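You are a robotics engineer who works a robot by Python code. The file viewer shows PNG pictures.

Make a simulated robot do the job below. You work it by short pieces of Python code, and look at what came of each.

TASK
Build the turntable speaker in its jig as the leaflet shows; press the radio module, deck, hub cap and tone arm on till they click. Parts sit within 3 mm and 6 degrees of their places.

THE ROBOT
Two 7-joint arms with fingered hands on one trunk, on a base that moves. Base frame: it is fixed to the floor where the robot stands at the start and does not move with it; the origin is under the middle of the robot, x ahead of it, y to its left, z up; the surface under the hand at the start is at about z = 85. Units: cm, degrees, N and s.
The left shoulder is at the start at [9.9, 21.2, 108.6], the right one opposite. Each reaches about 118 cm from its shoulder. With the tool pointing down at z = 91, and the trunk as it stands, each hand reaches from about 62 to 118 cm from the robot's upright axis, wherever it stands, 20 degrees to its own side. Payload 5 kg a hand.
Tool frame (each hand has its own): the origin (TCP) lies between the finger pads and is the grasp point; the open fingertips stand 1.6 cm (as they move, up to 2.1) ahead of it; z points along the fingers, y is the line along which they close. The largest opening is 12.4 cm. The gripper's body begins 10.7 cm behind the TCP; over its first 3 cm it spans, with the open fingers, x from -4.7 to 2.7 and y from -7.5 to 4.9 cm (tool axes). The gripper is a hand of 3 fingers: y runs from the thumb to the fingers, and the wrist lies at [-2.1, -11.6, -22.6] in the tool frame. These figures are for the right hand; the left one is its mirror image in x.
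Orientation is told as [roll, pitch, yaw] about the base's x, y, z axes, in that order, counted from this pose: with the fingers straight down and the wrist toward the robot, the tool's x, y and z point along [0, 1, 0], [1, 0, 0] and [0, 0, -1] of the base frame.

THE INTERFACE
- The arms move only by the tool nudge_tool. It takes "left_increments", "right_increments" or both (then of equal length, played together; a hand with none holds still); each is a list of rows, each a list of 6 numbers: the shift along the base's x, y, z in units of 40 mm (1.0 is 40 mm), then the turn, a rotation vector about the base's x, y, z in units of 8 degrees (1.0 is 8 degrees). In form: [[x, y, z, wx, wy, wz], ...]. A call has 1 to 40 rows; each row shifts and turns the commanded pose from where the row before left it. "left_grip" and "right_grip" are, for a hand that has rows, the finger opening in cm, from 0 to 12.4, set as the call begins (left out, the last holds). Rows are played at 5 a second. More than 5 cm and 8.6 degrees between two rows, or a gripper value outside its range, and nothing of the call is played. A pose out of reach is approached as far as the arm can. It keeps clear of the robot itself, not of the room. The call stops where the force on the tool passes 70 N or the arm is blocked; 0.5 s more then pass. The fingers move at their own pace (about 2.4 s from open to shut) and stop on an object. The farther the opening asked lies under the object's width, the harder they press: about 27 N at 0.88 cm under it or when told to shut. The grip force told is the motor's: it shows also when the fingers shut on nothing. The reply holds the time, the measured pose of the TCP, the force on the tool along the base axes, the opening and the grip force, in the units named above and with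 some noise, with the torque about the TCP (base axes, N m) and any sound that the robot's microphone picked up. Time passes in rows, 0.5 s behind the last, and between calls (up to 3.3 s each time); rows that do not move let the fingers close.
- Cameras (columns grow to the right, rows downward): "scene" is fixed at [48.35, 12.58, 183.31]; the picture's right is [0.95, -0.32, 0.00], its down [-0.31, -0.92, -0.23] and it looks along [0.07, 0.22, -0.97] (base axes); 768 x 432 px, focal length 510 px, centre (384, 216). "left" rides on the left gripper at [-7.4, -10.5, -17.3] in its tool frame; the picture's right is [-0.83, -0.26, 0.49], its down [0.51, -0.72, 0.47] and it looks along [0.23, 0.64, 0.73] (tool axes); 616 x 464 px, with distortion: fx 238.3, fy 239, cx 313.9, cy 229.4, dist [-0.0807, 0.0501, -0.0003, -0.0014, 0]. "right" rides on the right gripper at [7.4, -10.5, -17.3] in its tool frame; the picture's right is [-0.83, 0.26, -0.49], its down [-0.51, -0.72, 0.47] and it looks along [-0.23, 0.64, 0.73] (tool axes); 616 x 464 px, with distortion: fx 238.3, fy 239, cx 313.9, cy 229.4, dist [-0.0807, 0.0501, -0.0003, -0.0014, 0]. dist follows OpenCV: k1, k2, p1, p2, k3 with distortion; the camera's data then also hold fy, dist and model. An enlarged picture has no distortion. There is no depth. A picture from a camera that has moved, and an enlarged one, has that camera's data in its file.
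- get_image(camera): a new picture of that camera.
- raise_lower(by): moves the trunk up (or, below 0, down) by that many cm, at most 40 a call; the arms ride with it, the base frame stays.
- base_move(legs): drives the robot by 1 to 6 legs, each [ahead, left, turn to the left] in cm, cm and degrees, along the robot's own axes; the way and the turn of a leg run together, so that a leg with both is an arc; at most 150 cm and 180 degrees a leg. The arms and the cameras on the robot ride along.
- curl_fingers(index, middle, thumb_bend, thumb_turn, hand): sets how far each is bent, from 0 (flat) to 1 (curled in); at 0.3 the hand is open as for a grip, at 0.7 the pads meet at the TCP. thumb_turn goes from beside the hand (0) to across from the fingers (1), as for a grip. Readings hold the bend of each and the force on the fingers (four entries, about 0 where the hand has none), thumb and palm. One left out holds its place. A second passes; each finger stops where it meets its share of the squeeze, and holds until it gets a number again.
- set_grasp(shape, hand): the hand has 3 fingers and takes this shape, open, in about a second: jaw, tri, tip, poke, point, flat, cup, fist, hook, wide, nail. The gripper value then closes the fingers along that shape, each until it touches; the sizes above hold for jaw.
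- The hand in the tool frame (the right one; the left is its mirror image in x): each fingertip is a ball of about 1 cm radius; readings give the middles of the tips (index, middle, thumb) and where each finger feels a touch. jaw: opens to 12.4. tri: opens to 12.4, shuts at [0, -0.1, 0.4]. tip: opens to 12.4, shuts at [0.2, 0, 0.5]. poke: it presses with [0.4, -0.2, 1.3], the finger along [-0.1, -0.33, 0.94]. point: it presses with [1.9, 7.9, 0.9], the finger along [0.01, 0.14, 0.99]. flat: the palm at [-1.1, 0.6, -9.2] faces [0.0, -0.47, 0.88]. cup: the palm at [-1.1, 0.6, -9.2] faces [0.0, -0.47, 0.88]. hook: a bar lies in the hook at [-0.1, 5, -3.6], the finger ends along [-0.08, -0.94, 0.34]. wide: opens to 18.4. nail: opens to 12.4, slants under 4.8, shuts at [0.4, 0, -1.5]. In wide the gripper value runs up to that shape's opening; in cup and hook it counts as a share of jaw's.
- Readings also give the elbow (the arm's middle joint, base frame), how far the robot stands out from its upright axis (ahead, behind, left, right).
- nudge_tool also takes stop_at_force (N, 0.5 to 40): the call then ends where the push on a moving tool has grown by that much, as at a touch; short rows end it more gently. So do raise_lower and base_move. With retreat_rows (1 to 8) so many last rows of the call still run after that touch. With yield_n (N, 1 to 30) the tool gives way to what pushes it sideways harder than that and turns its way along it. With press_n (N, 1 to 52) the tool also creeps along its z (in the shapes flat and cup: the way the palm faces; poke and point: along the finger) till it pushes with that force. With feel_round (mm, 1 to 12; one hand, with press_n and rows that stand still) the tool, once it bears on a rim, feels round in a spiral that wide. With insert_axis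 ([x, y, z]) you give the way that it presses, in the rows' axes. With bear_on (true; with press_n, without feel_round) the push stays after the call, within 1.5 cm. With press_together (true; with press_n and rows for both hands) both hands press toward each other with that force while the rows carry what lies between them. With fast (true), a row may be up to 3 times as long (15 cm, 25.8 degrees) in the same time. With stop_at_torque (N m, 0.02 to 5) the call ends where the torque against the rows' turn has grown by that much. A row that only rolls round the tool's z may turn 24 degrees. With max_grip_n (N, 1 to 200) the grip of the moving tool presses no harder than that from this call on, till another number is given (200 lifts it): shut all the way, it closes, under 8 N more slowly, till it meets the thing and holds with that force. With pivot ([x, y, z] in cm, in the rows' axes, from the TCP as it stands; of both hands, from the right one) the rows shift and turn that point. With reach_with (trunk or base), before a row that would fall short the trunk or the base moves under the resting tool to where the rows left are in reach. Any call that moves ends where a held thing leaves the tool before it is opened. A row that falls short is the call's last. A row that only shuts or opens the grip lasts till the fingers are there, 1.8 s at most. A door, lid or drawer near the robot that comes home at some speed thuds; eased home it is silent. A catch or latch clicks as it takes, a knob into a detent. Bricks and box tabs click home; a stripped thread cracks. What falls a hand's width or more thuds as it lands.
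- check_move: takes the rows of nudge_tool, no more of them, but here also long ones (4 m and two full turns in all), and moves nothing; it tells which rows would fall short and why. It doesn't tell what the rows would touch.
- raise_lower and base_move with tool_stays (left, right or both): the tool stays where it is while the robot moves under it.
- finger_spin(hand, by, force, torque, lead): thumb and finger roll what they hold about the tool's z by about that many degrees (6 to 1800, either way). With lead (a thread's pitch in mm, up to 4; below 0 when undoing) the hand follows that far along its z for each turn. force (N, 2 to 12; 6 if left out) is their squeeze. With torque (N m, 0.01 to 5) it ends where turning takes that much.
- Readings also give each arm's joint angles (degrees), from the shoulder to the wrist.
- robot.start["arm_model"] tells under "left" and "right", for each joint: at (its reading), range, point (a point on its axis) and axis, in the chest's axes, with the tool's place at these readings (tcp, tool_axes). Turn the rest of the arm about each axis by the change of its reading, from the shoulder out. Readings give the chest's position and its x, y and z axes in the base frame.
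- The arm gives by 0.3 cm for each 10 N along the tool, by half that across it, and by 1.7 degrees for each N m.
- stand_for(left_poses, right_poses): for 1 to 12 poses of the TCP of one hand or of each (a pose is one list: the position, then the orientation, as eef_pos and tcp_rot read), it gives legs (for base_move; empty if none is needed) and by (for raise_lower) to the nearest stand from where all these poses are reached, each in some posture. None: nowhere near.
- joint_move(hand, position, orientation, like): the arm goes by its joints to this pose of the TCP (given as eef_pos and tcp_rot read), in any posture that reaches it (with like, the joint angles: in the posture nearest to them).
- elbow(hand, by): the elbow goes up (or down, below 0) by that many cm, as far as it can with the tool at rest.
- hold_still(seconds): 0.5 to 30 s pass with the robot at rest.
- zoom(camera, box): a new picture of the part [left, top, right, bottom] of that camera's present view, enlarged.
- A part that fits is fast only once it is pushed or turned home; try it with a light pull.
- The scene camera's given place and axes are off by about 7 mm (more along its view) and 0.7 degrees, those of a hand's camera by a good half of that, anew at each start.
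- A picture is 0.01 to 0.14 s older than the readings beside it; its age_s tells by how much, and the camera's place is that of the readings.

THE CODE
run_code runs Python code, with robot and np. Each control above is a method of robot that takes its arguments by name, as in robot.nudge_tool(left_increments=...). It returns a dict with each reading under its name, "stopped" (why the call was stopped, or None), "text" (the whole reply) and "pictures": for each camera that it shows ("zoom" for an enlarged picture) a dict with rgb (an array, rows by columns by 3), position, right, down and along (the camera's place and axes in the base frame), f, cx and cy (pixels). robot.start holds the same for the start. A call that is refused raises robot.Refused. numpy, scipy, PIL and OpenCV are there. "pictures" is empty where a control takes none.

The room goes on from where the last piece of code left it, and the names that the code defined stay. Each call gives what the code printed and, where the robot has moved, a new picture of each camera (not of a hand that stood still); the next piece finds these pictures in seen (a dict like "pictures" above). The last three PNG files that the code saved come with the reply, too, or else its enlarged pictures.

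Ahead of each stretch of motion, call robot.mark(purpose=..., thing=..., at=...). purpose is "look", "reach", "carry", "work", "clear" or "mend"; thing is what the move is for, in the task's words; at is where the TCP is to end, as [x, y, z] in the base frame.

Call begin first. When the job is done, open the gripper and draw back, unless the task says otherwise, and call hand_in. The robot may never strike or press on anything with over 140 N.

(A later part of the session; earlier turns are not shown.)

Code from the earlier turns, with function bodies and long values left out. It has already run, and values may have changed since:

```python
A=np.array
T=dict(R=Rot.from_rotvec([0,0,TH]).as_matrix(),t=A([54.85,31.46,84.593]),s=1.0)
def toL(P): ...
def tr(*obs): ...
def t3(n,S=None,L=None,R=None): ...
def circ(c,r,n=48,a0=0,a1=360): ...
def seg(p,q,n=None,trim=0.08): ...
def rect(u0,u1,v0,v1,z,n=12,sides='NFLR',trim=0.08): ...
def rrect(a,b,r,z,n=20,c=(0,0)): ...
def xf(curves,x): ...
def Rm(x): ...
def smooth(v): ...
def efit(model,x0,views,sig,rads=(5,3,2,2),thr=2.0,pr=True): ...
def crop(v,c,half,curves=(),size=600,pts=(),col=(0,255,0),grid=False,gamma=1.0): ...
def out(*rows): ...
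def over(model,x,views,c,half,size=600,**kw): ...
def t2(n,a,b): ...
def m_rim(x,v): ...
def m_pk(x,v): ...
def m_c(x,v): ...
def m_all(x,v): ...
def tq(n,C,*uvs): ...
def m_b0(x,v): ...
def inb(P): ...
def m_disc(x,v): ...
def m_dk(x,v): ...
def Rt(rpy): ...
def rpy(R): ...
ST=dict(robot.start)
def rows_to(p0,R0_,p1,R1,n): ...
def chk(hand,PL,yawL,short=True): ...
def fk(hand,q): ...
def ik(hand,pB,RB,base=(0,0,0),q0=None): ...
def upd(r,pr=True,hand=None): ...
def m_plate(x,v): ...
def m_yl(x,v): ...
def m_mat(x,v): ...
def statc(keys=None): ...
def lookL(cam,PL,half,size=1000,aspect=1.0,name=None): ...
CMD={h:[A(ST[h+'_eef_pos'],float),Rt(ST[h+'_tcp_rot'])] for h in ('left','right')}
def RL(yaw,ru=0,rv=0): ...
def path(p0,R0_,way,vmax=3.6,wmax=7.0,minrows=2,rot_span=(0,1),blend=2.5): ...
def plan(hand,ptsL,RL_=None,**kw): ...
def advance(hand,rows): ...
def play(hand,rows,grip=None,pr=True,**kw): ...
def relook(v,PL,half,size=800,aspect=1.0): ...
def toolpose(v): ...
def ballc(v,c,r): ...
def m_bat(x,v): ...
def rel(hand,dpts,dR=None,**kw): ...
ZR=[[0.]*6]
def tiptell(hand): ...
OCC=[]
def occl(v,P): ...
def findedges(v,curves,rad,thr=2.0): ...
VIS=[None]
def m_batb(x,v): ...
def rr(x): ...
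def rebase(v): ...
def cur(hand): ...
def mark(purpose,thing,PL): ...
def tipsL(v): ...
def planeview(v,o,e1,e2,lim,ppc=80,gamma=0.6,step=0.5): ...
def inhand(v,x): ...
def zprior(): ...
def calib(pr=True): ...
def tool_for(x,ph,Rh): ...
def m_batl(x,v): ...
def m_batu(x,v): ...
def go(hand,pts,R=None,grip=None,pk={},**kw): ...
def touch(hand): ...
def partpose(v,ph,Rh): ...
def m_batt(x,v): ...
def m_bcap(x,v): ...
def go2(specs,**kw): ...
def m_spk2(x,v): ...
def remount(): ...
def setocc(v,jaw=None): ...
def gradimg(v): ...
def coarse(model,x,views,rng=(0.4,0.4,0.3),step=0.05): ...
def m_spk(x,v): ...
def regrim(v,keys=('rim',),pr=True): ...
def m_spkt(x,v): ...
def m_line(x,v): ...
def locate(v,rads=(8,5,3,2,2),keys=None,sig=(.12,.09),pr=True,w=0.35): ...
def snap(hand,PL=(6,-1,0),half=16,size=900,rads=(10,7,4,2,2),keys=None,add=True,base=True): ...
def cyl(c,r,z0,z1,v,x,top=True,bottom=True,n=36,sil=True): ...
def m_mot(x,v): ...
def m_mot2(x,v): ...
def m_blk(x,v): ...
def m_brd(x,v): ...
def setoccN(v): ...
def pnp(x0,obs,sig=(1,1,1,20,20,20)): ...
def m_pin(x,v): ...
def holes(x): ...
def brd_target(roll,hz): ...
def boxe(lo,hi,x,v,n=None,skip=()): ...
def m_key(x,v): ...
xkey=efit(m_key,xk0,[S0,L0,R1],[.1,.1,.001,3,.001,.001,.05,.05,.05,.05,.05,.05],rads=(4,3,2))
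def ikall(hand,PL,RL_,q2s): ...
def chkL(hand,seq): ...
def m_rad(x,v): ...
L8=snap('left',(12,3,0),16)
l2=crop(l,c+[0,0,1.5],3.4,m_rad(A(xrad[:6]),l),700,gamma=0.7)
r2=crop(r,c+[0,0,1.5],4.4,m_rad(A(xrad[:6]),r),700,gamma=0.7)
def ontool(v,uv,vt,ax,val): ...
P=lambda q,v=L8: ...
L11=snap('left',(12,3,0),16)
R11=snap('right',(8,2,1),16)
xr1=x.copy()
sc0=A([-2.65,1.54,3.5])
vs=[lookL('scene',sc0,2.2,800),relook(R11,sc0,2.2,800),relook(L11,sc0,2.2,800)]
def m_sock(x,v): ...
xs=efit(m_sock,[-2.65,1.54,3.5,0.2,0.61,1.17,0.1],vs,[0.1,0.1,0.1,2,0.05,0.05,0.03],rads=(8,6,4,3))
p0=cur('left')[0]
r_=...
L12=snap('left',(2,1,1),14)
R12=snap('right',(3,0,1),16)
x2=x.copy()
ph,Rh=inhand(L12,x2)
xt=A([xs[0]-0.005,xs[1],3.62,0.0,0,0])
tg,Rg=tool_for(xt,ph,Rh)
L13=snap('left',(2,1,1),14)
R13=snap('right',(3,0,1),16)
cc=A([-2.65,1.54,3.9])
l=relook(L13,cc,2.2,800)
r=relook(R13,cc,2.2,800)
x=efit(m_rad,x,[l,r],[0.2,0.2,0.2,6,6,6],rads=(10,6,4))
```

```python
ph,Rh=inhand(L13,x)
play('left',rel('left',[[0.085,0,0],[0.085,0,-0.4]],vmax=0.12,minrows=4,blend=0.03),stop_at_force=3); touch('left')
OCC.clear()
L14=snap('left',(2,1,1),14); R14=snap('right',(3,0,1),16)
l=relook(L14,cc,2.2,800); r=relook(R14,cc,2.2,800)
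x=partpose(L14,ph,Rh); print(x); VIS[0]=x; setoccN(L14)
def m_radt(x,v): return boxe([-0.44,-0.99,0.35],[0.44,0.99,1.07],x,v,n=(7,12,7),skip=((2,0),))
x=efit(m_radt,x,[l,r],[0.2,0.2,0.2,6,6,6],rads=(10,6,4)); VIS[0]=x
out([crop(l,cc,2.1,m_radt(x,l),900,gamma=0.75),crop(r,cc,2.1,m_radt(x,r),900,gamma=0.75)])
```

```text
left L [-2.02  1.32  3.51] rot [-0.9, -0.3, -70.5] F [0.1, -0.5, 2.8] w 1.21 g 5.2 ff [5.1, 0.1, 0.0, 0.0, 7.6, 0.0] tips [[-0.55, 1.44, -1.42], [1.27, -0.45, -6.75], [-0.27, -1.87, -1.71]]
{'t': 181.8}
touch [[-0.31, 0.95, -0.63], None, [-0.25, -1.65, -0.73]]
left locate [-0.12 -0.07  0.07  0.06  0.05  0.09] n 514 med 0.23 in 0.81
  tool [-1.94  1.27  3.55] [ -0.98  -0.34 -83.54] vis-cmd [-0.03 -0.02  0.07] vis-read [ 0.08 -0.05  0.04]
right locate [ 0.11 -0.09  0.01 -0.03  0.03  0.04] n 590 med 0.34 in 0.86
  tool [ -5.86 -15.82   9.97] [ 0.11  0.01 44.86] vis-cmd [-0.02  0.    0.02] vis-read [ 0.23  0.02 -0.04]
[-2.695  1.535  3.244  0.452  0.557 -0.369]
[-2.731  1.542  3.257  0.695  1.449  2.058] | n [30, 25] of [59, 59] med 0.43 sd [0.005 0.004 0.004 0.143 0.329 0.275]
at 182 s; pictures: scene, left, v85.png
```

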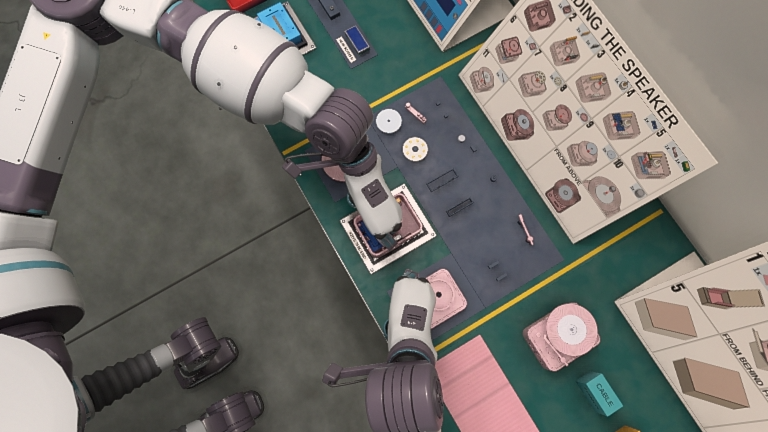

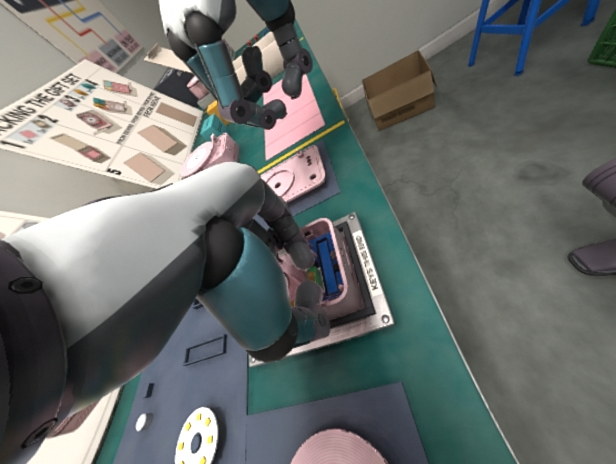

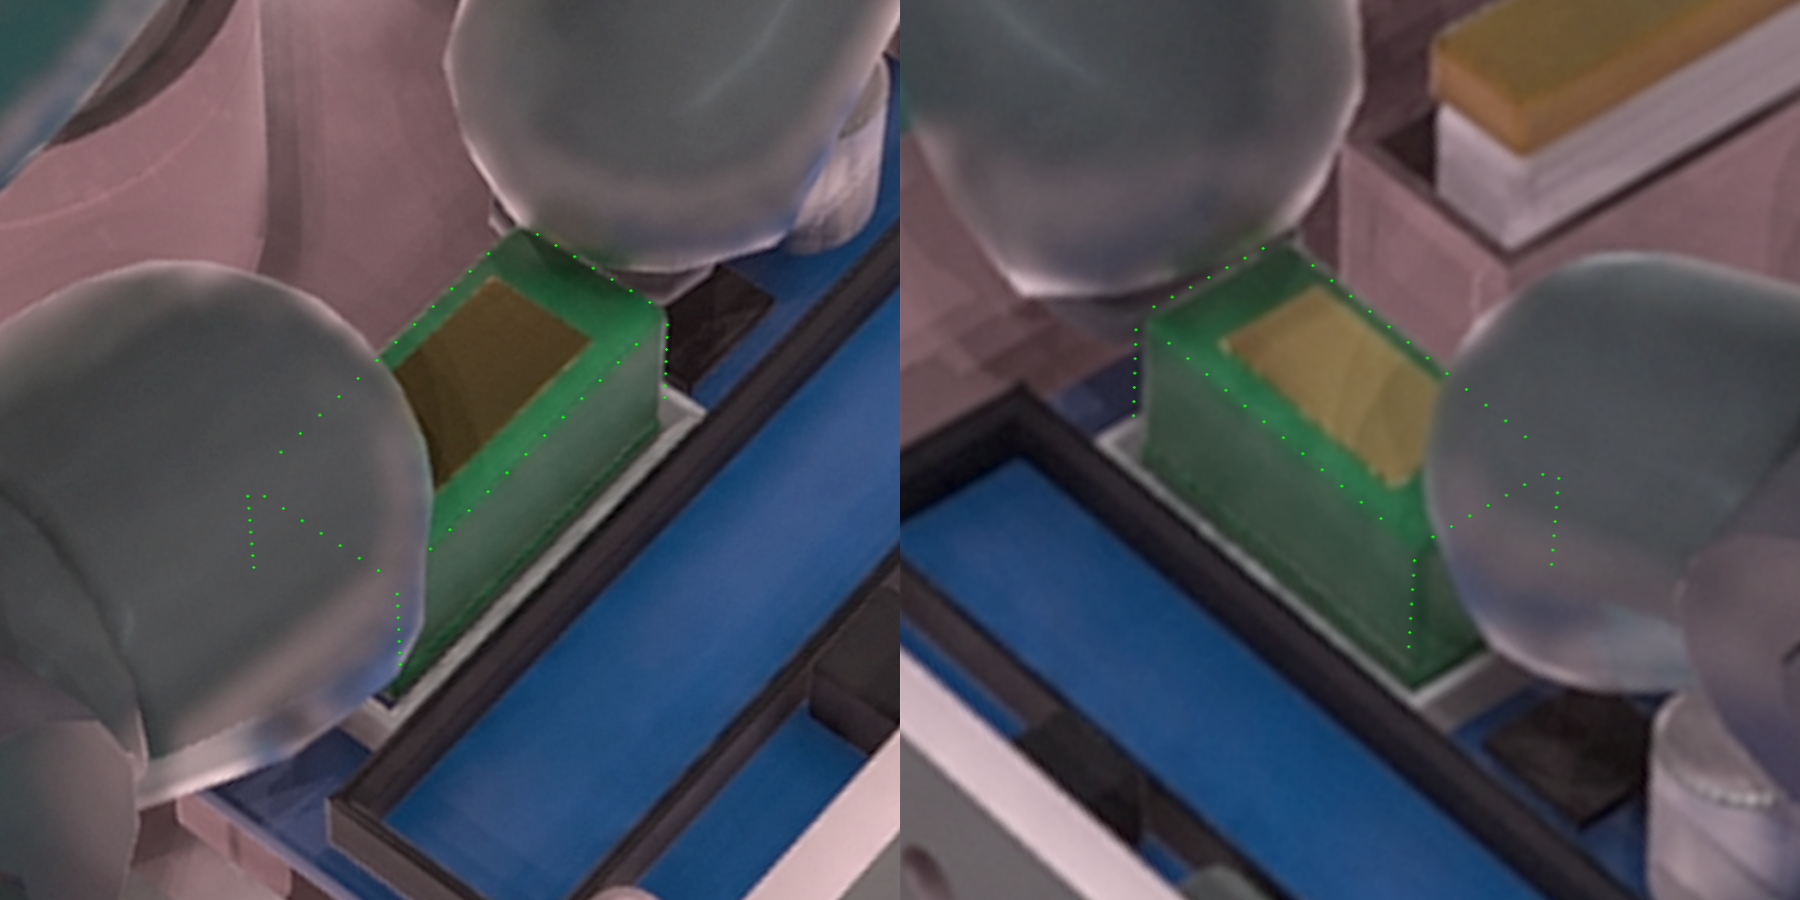

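```python
mark('clear','radio module',cur('left')[0]+[0,0,0.85])
rows=[list(np.r_[T['R']@A([0,0,d])/4,0,0,0]) for d in (0.04,0.08,0.25,0.3,0.18)]
play('left',rows,grip=1.85); touch('left')
OCC.clear()
L15=snap('left',(2,1,1),14); R15=snap('right',(3,0,1),16)
l=relook(L15,cc,2.2,800); r=relook(R15,cc,2.2,800)
x=A([-2.66,1.55,3.28,0,0,0]); VIS[0]=x; setoccN(L15)
x=efit(m_radt,x,[l,r],[0.2,0.2,0.2,6,6,6],rads=(12,8,6,4)); VIS[0]=x
out([crop(l,cc,2.1,m_radt(x,l),900,gamma=0.75),crop(r,cc,2.1,m_radt(x,r),900,gamma=0.75)])
```

```text
left L [-2.05  1.32  4.14] rot [-1.0, -0.5, -70.6] F [0.6, -0.5, -0.3] w 2.07 g 0.1 ff [0.0, 0.1, 0.0, 0.0, 0.1, 0.0] tips [[-0.52, 1.92, -1.43], [1.2, -0.42, -6.2], [-0.33, -2.05, -1.67]]
{'t': 183.9}
touch None
left locate [-0.06 -0.01  0.02 -0.11 -0.01 -0.06] n 519 med 0.3 in 0.81
  tool [-1.91  1.21  4.15] [ -0.92  -0.47 -83.56] vis-cmd [ 0.03 -0.06 -0.25] vis-read [ 0.13 -0.11  0.01]
right locate [ 0.1  -0.05  0.03 -0.08  0.04  0.02] n 607 med 0.38 in 0.81
  tool [ -5.85 -15.81   9.98] [ 0.08  0.07 44.84] vis-cmd [0.01 0.01 0.01] vis-read [ 0.22  0.03 -0.01]
[-2.636  1.505  3.235  0.27  -1.509 -0.155] | n [35, 38] of [59, 59] med 0.69 sd [0.005 0.003 0.002 0.139 0.183 0.271]
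at 184 s; pictures: scene, left, v86.png
```

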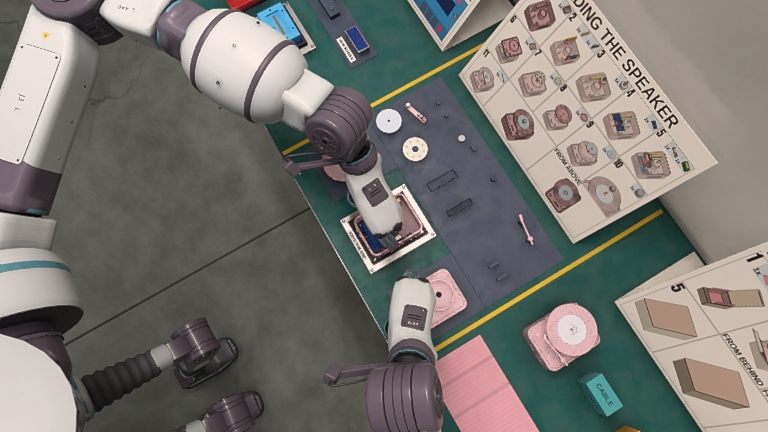

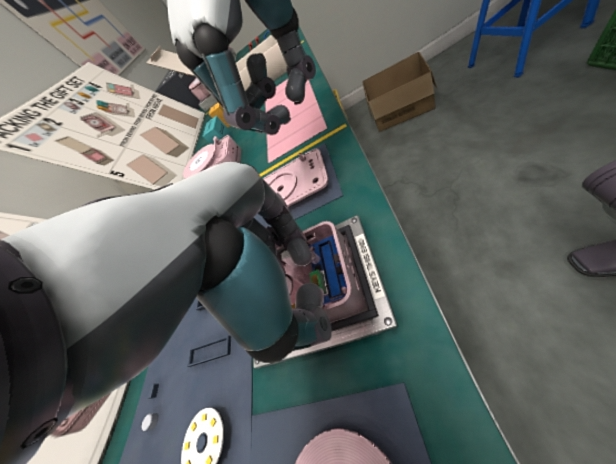

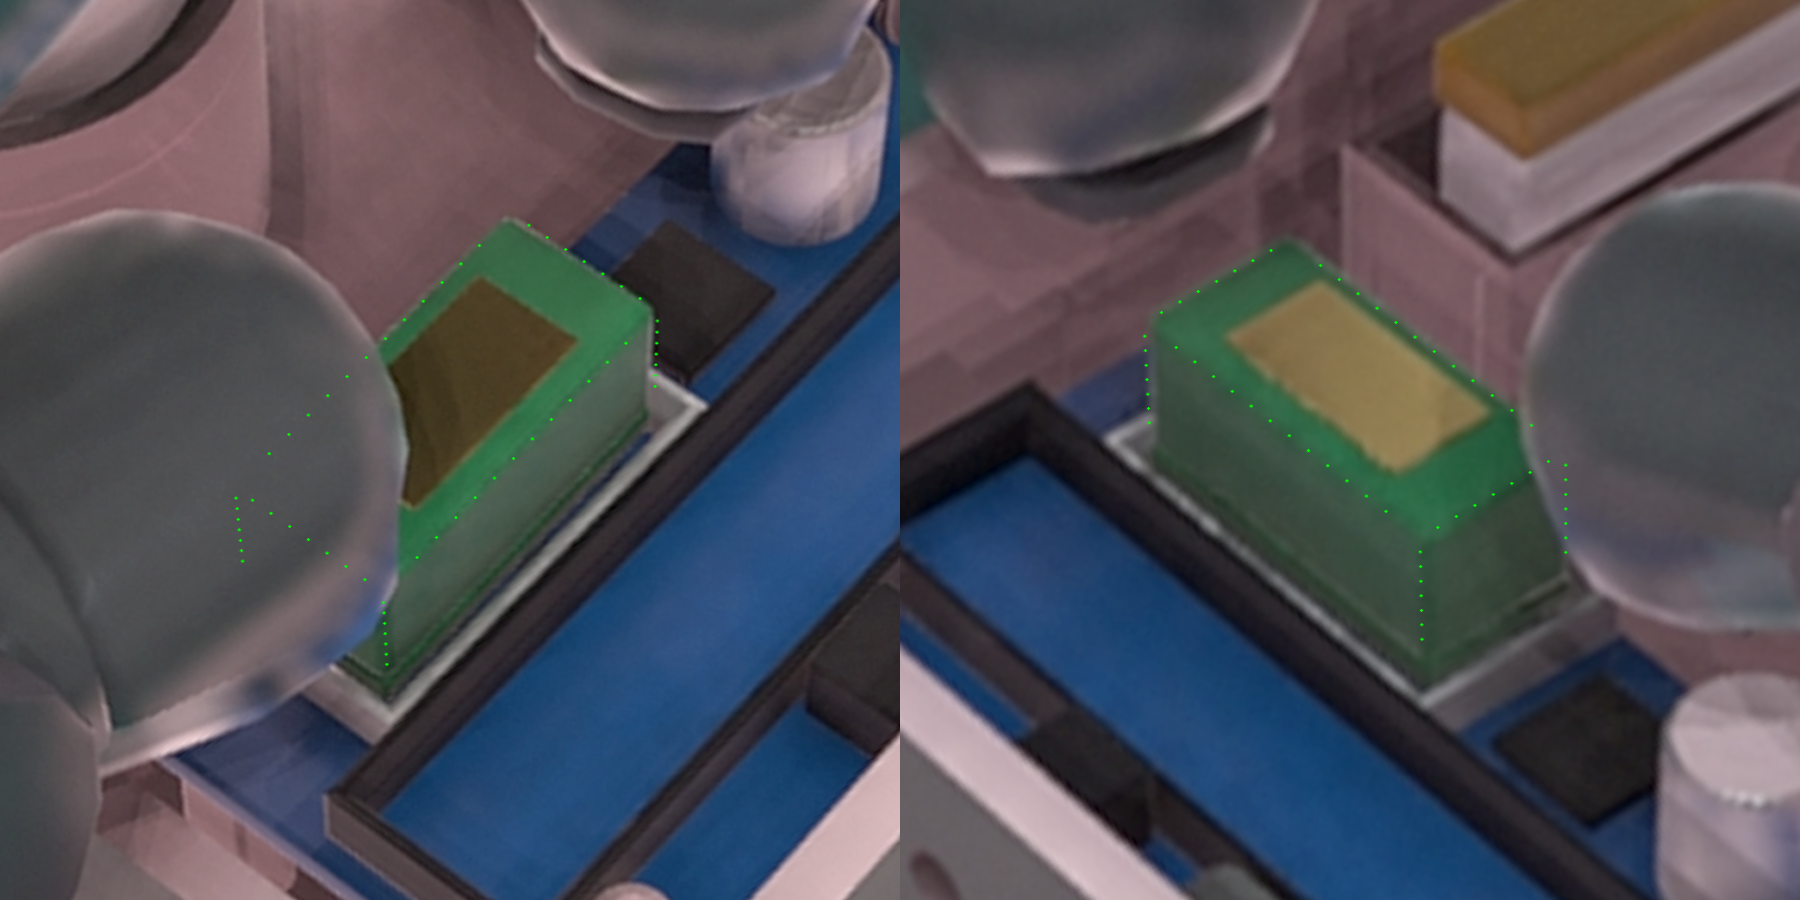

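```python
xr2=x.copy()
mark('work','radio module',cur('left')[0]+[0,0,-0.3])
play('left',rel('left',[[-0.05,0.1,0.22]],minrows=3)+ZR*2,grip=0,max_grip_n=8); touch('left')
OCC.clear()
L16=snap('left',(2,1,1),14); R16=snap('right',(3,0,1),16)
print([t.round(2) for t in tipsL(L16)])
l=relook(L16,cc+[0,0,0.5],2.2,800); r=relook(R16,cc+[0,0,0.5],2.2,800)
out([crop(l,cc+[0,0,0.5],2.1,m_radt(x,l),900,gamma=0.75),crop(r,cc+[0,0,0.5],2.1,m_radt(x,r),900,gamma=0.75)])
```

```text
left L [-2.05  1.54  4.47] rot [-1.0, -0.5, -70.6] F [-0.5, -0.3, -0.2] w 0.0 g 8.0 ff [0.0, 0.0, 0.0, 0.0, 0.1, 0.1] tips [[-0.7, 0.57, -1.38], [1.3, -0.48, -6.78], [-0.25, -1.09, -1.72]]
{'t': 186.2}
touch None
left locate [-0.07 -0.05  0.09 -0.04 -0.06  0.06] n 522 med 0.34 in 0.81
  tool [-1.94  1.37  4.46] [ -0.91  -0.5  -83.57] vis-cmd [0.02 0.06 0.09] vis-read [ 0.1  -0.16 -0.01]
right locate [ 0.1  -0.03  0.06 -0.1   0.05  0.01] n 586 med 0.36 in 0.85
  tool [ -5.87 -15.79  10.01] [ 0.07  0.09 44.83] vis-cmd [-0.02  0.02  0.03] vis-read [0.21 0.04 0.  ]
[array([-2.56,  0.74,  5.86]), array([-0.61,  2.07, 11.22]), array([-2.29,  2.45,  6.18])]
at 186 s; pictures: scene, left, v87.png
```

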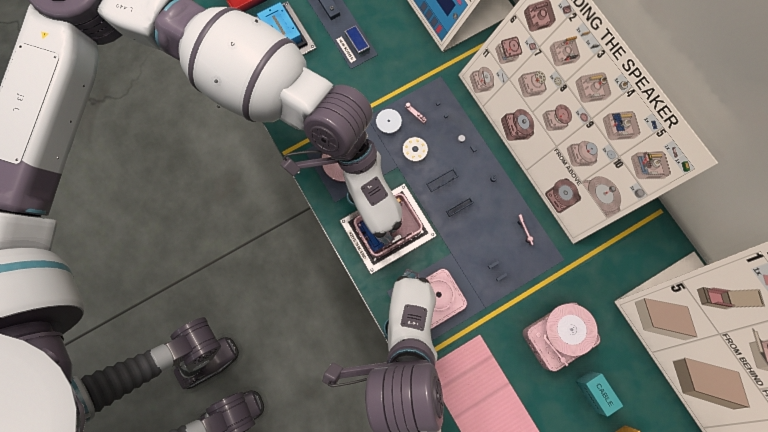

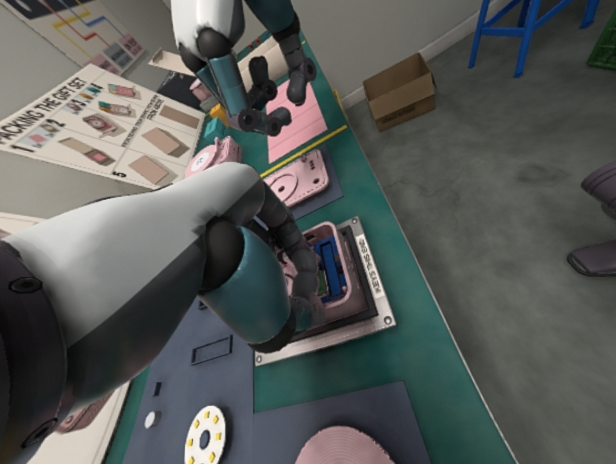

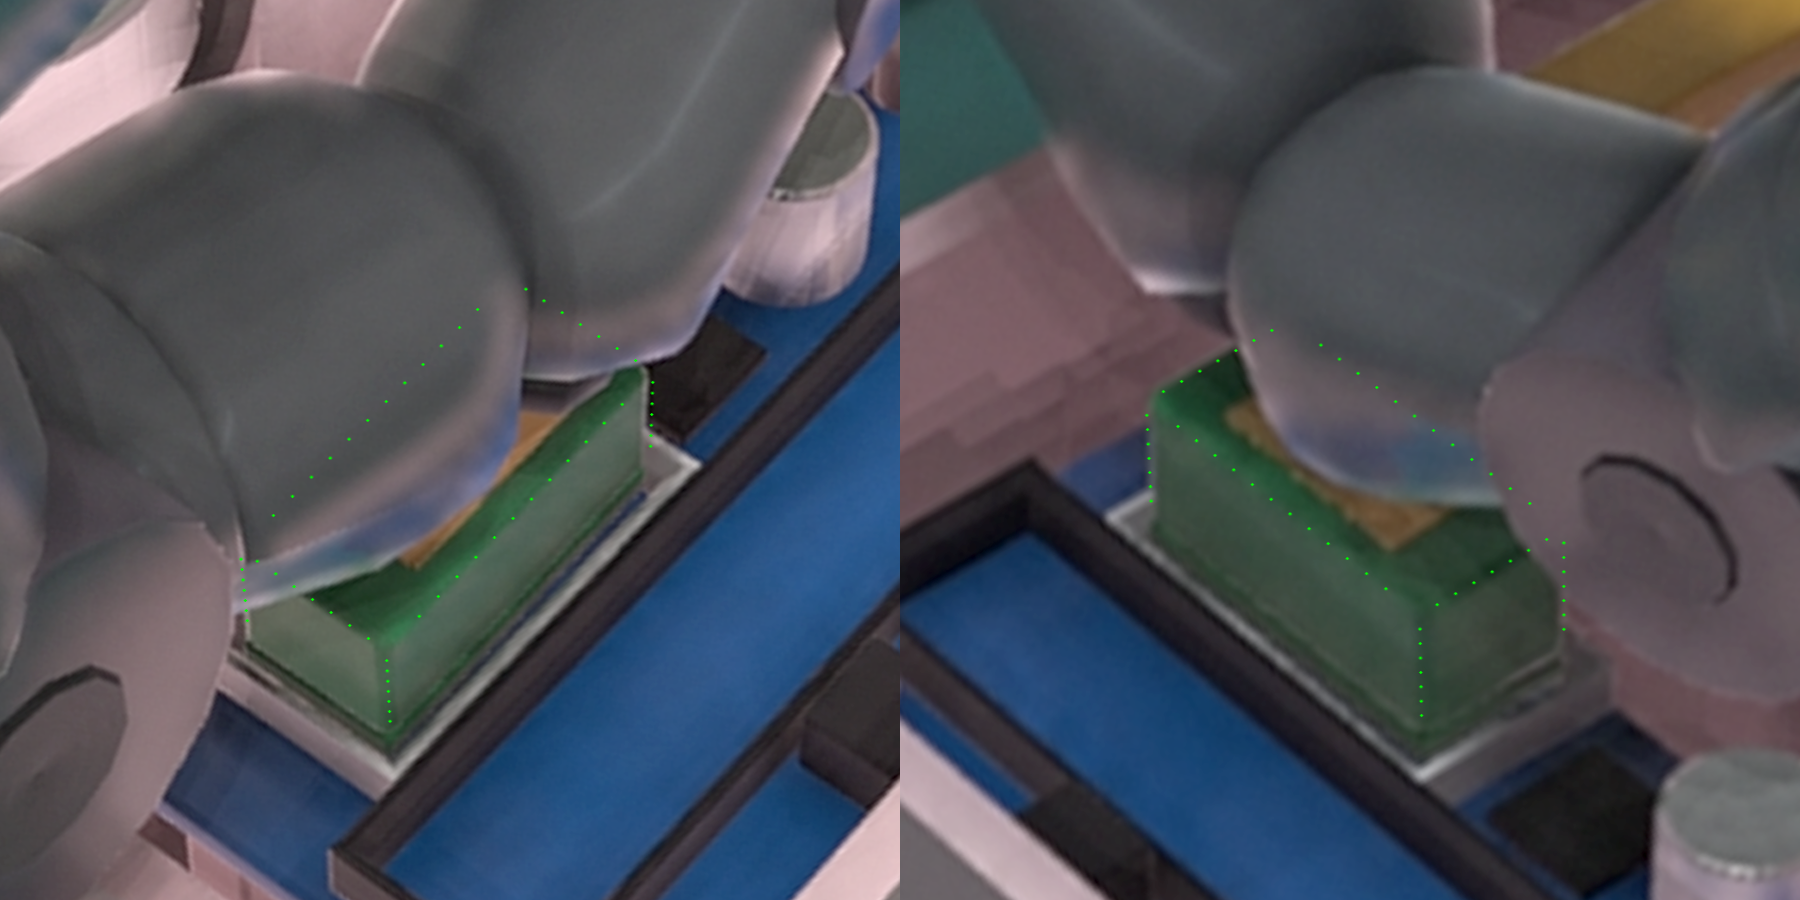

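```python
r_=play('left',rel('left',[[-0.05,0,-1.2]],vmax=0.15,minrows=8),stop_at_force=12); touch('left')
print(r_['text'][:1500])
OCC.clear()
L17=snap('left',(2,1,1),14,base=False); R17=snap('right',(3,0,1),16)
l=relook(L17,cc+[0,0,0.5],2.2,800); r=relook(R17,cc+[0,0,0.5],2.2,800)
out([crop(l,cc+[0,0,0.5],2.1,m_radt(x,l),900,gamma=0.75),crop(r,cc+[0,0,0.5],2.1,m_radt(x,r),900,gamma=0.75)])
```

```text
left L [-2.17  1.53  3.64] rot [-1.0, -0.6, -70.6] F [2.2, 0.6, 5.2] w 0.0 g 7.6 ff [0.0, 0.1, 0.0, 0.1, 0.0, 0.0] tips [[-0.62, 0.53, -1.47], [1.28, -0.31, -7.06], [-0.25, -1.09, -1.72]]
{'t': 188.5, 'heard': 'snap'}
touch None
t: 188.5
left_eef_pos: [52.27, 32.5, 88.73]
left_tcp_rot: [-1.0, -0.6, -70.6]
left_wrist_force: [2.2, 0.6, 5.2]
left_ft_torque: [-0.05, 0.07, 0.01]
left_width: 0.0
left_grasp_force: 7.6
left_shape: nail
left_bend: [0.76, 1.0, 0.54, 1.0]
left_finger forces: [0.0, 0.1, 0.0, 0.1, 0.0, 0.0]
left_fingertips: [[-0.62, 0.53, -1.47], [1.28, -0.31, -7.06], [-0.25, -1.09, -1.72]]
left_joint angles: [-41.9, 130.8, 77.8, 110.1, 114.9, -50.9, -29.8]
left_elbow: [18.55, 74.55, 114.84]
right_eef_pos: [52.35, 14.83, 95.03]
right_tcp_rot: [0.2, 0.0, 58.0]
right_wrist_force: [0.1, 0.6, -0.1]
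right_ft_torque: [0.03, 0.01, 0.01]
right_width: 1.26
right_grasp_force: 0.0
right_shape: nail
right_bend: [0.73, 0.93, 0.5, 1.0]
right_finger forces: [0.0, 0.0, 0.0, 0.0, 0.0, 0.1]
right_fingertips: [[0.53, 1.56, -1.39], [-1.2, -0.37, -5.69], [0.31, -1.67, -1.64]]
right_joint angles: [130.2, 57.6, -82.5, 125.7, 83.2, -63.6, 25.5]
right_elbow: [37.63, -38.73, 111.55]
left joints allow a turn about the tool's z of: [70.0, -120.0]
trunk travel left (down, up): [-27.7, 28.7]
robot x, y, heading: [-12.44, 11.65, 12.3]
stands out: [74.9, 29.7, 63.6, 67.6]
chest position: [-4.17, 13.4, 109.78]
chest axes: [[0.7902, 0.1677, -0.5895], [-0.2075, 0.9782, 0.0001], [0.5767, 0.1222, 0.8078]]
heard: snap
left locate [-0.01 -0.07  0.02 -0.02 -0.08 -0.02] n 512 med 0.26 in 0.83
  tool [-2.    1.39  3.62] [ -0.94  -0.59 -83.52] vis-cmd [-0.01  0.02  0.36] vis-read [ 0.17 -0.14 -0.02]
right locate [ 0.11 -0.03  0.06 -0.11  0.07  0.01] n 601 med 0.36 in 0.84
  tool [ -5.88 -15.81  10.02] [ 0.08  0.09 44.83] vis-cmd [-0.02 -0.02  0.01] vis-read [0.22 0.04 0.  ]
at 189 s; pictures: scene, left, v88.png
```

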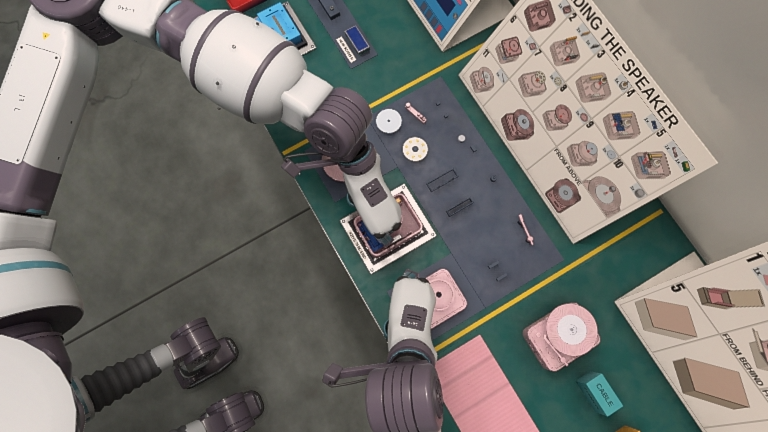

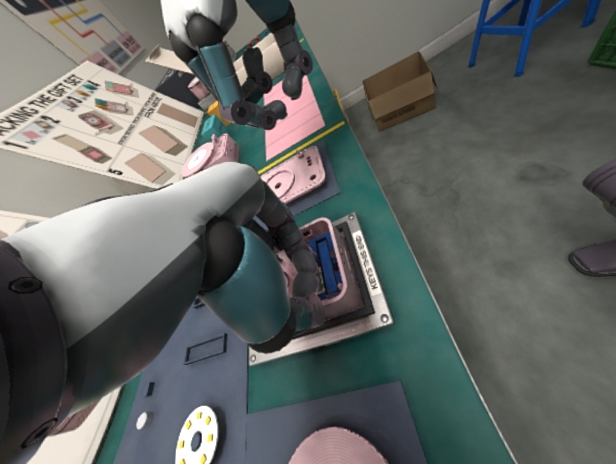

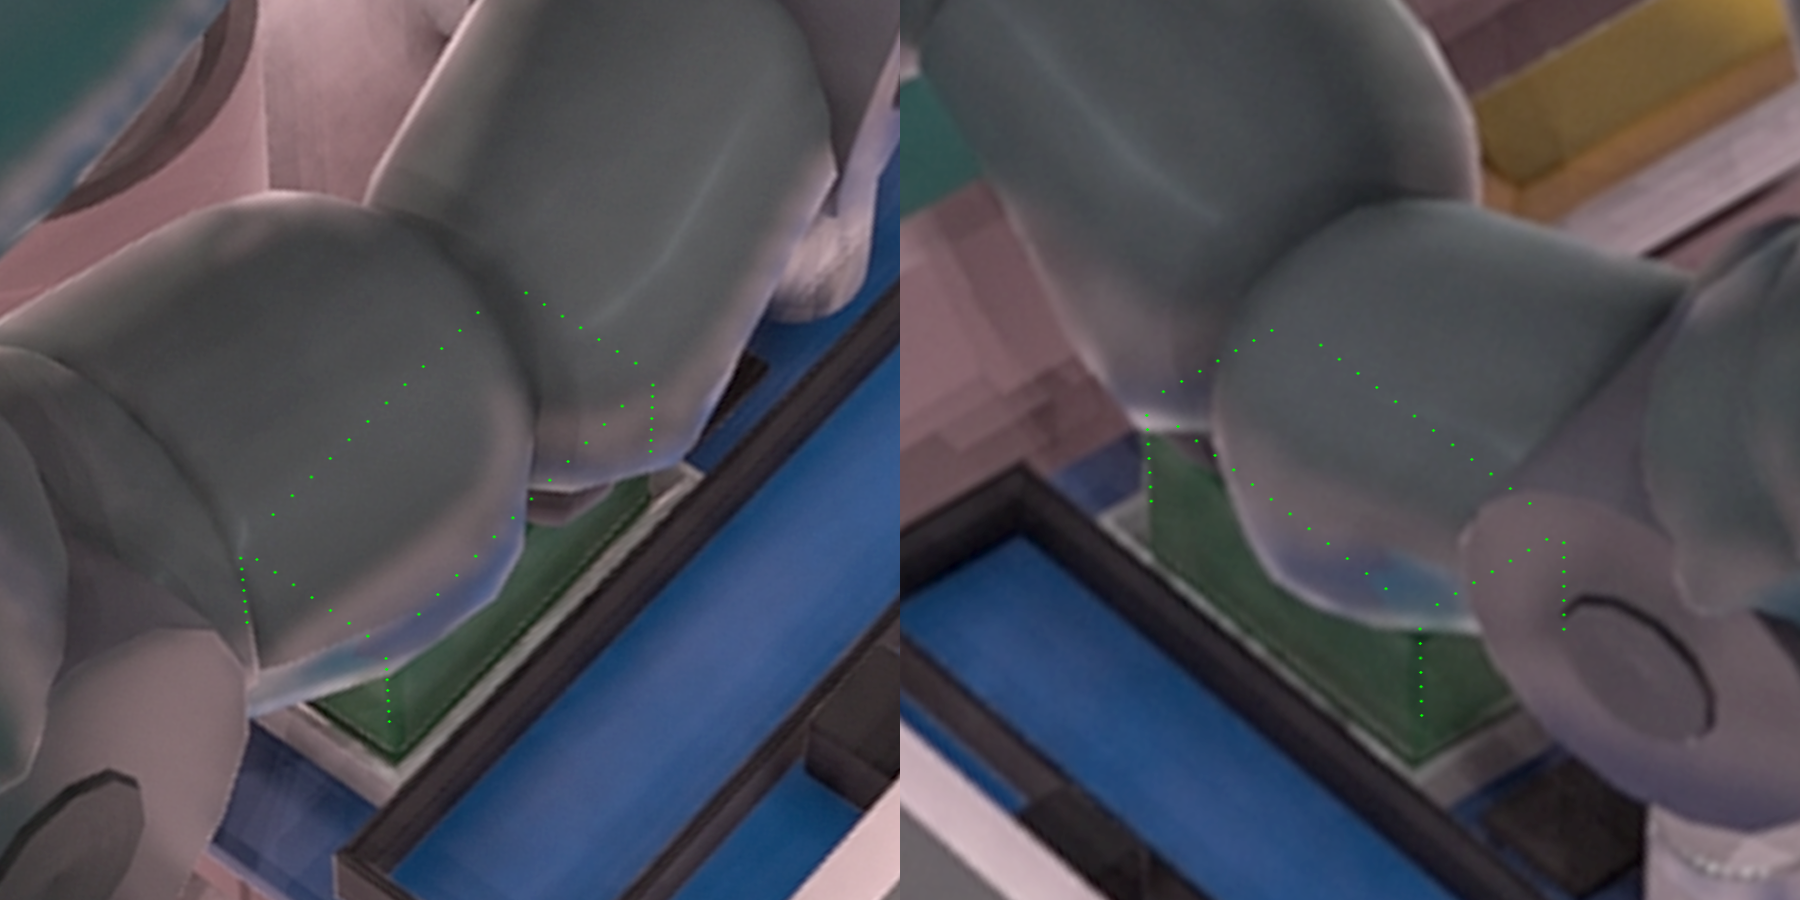

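```python
for nm,ob in (('thumb knuckle',((l2,(70,648)),(r2,(15,62)))),('index knuckle',((l2,(668,8)),(r2,(533,343))))):
    P_,e=tr(*ob); print(nm,(L8['tR'].T@(P_-L8['tp'])).round(2),e, 'px/cm',[round(v['f']/np.linalg.norm(P_-v['p'])) for v,_ in ob])
def m_fr(x,v):
    o=[]
    for a,b in ((x[4],x[5]),(x[4]-x[6],x[5]-x[6])):
        for p,q in (((-a,-b),(-a,b)),((a,-b),(a,b)),((-a,-b),(a,-b)),((-a,b),(a,b))):
            o.append(seg([*p,0],[*q,0],20 if p[0]==q[0] else 8,0.1))
    return xf(o,x[:4])
fa=relook(R17,[-3.9,-1.6,3.4],1.6,900); fb=relook(L17,[-3.9,-0.2,3.4],3.2,900)
kk=lookL('scene',[17.33,18.0,0.8],3.5,900); kr=relook(R17,[17.33,18.0,0.8],3.5,900)
out([crop(fa,[-3.9,-1.6,3.4],1.55,size=900,gamma=0.5),crop(fb,[-3.9,-0.2,3.4],3.1,size=900,gamma=0.5)],[kk,kr])
```

```text
thumb knuckle [-1.33 -5.03 -2.45] [0.9 0.5] px/cm [130, 78]
index knuckle [-1.39  3.91 -1.81] [0.4 0.3] px/cm [101, 86]
at 189 s; pictures: v89.png, v90.png
```

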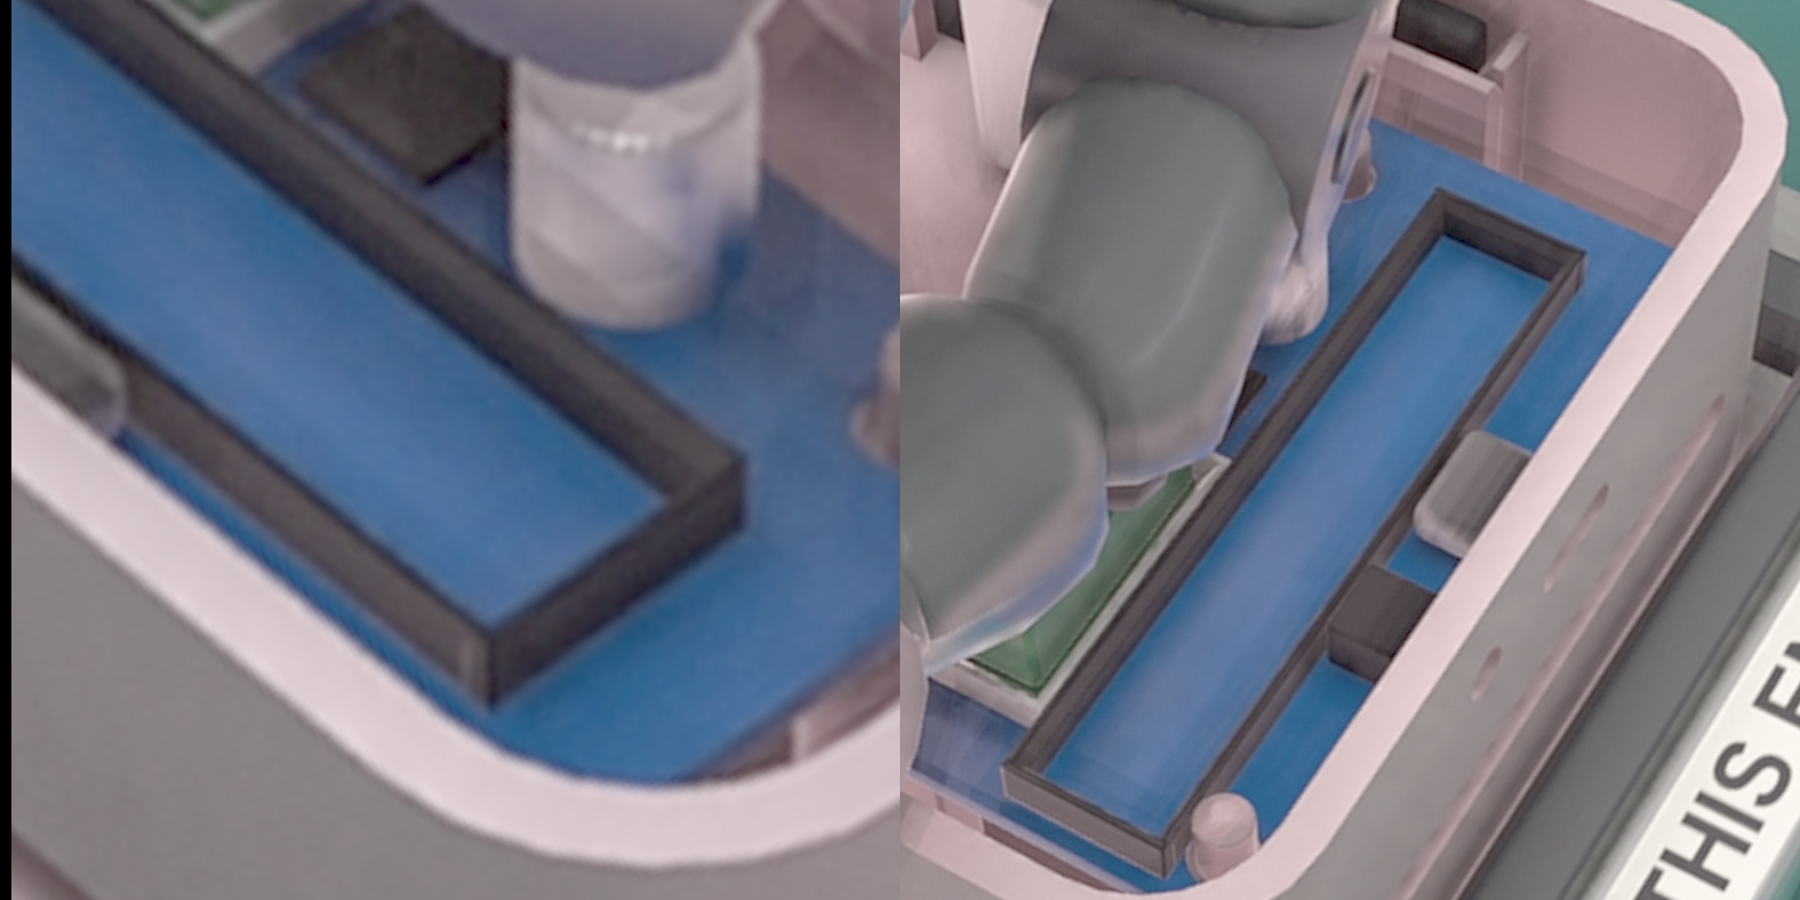

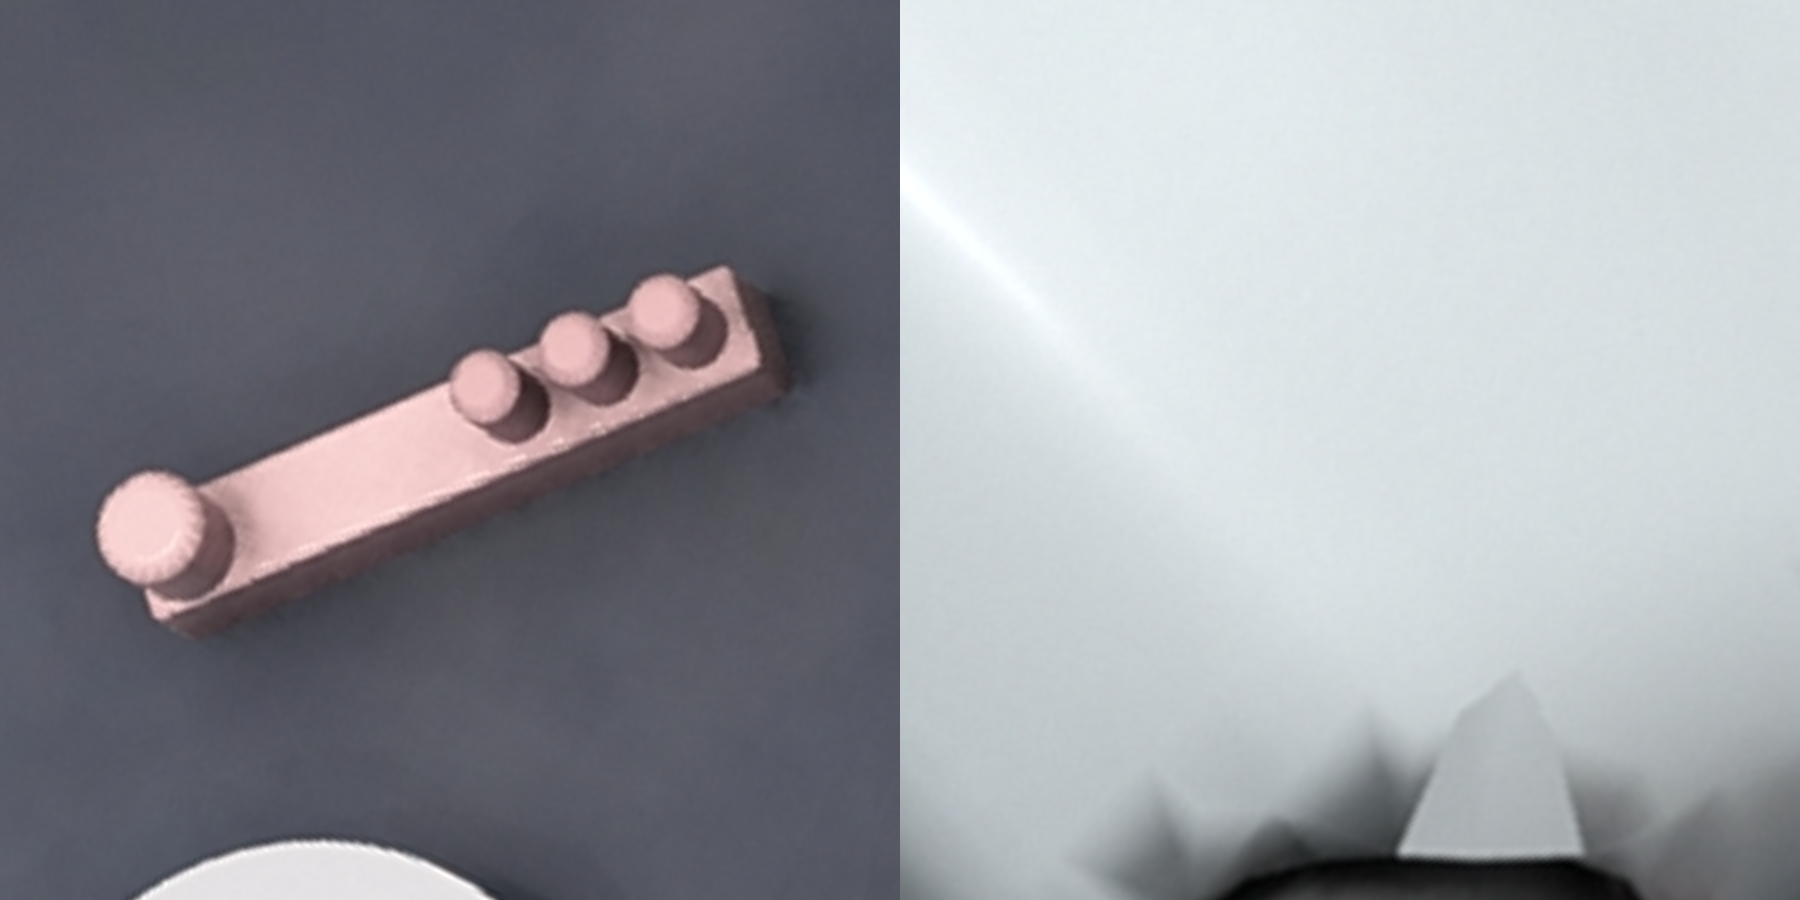

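```python
rebase(L17)
CMD['left'][0]=CMD['left'][0]-T['R']@A([0,0,0.3])
xk=A(xkey,float); gp=xf([A([[0,0.72,0]])],xk[:6])[0][0]
Rg=RL(xk[3]+3); tgk=gp-Rg@A([-0.42,-0.15,0]); tgk[2]=0.1
p0=cur('left')[0]
mark('clear','radio module',p0+[0,0,3])
play('left',rel('left',[[0,0,1.5]],vmax=0.8,minrows=2),pr=False)
mark('reach','key strip',tgk)
r_=go('left',[p0+[0.2,0.3,5.0],tgk+[-3,-2.5,7.0],tgk+[0,0,2.0]],Rg,grip=1.0,pk=dict(vmax=2.8,minrows=12,rot_span=(0.1,0.92),blend=3))
print([k for k in r_ if 'reach' in k],ST['left_joint angles'])
OCC.clear()
L18=snap('left',(10,12,0),16); R18=snap('right',(8,2,1),16)
cc=gp+[0,0,1.5]
l=relook(L18,cc,3.6,900); r=relook(R18,cc,3.6,900); VIS[0]=xk[:6]
r5=relook(R18,[-3.2,1,3.6],3.2,800); s5=lookL('scene',[-3.2,1,3.6],4.2,800)
out([crop(l,cc,3.5,m_key(xk,l),900,gamma=0.75),crop(r,cc,3.5,m_key(xk,r),900,gamma=0.75)],[r5,s5])
```

```text
left L [17.11 19.25  2.06] rot [0.2, 0.3, 32.1] F [-0.1, -0.9, 0.5] w 0.99 g 0.0 ff [0.1, 0.0, 0.0, 0.0, 0.0, 0.0] tips [[-0.66, 1.54, -1.51], [1.3, -0.5, -5.58], [-0.31, -1.6, -1.67]]
{'t': 194.5}
[] [-32.4, 134.8, 61.2, 99.7, 65.2, -65.6, 82.2]
left locate [-0.18  0.09  0.13  0.01  0.03  0.01] n 240 med 0.24 in 0.88
  tool [17.07 19.45  2.05] [ 0.19  0.38 19.07] vis-cmd [-0.07  0.3  -0.05] vis-read [-0.04  0.2  -0.01]
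right locate [ 0.1  -0.02  0.06 -0.11  0.05 -0.02] n 759 med 0.26 in 0.89
  tool [ -5.86 -15.78  10.  ] [ 0.06  0.1  44.81] vis-cmd [ 0.02  0.03 -0.02] vis-read [ 0.22  0.05 -0.  ]
at 194 s; pictures: scene, left, v91.png, v92.png
```

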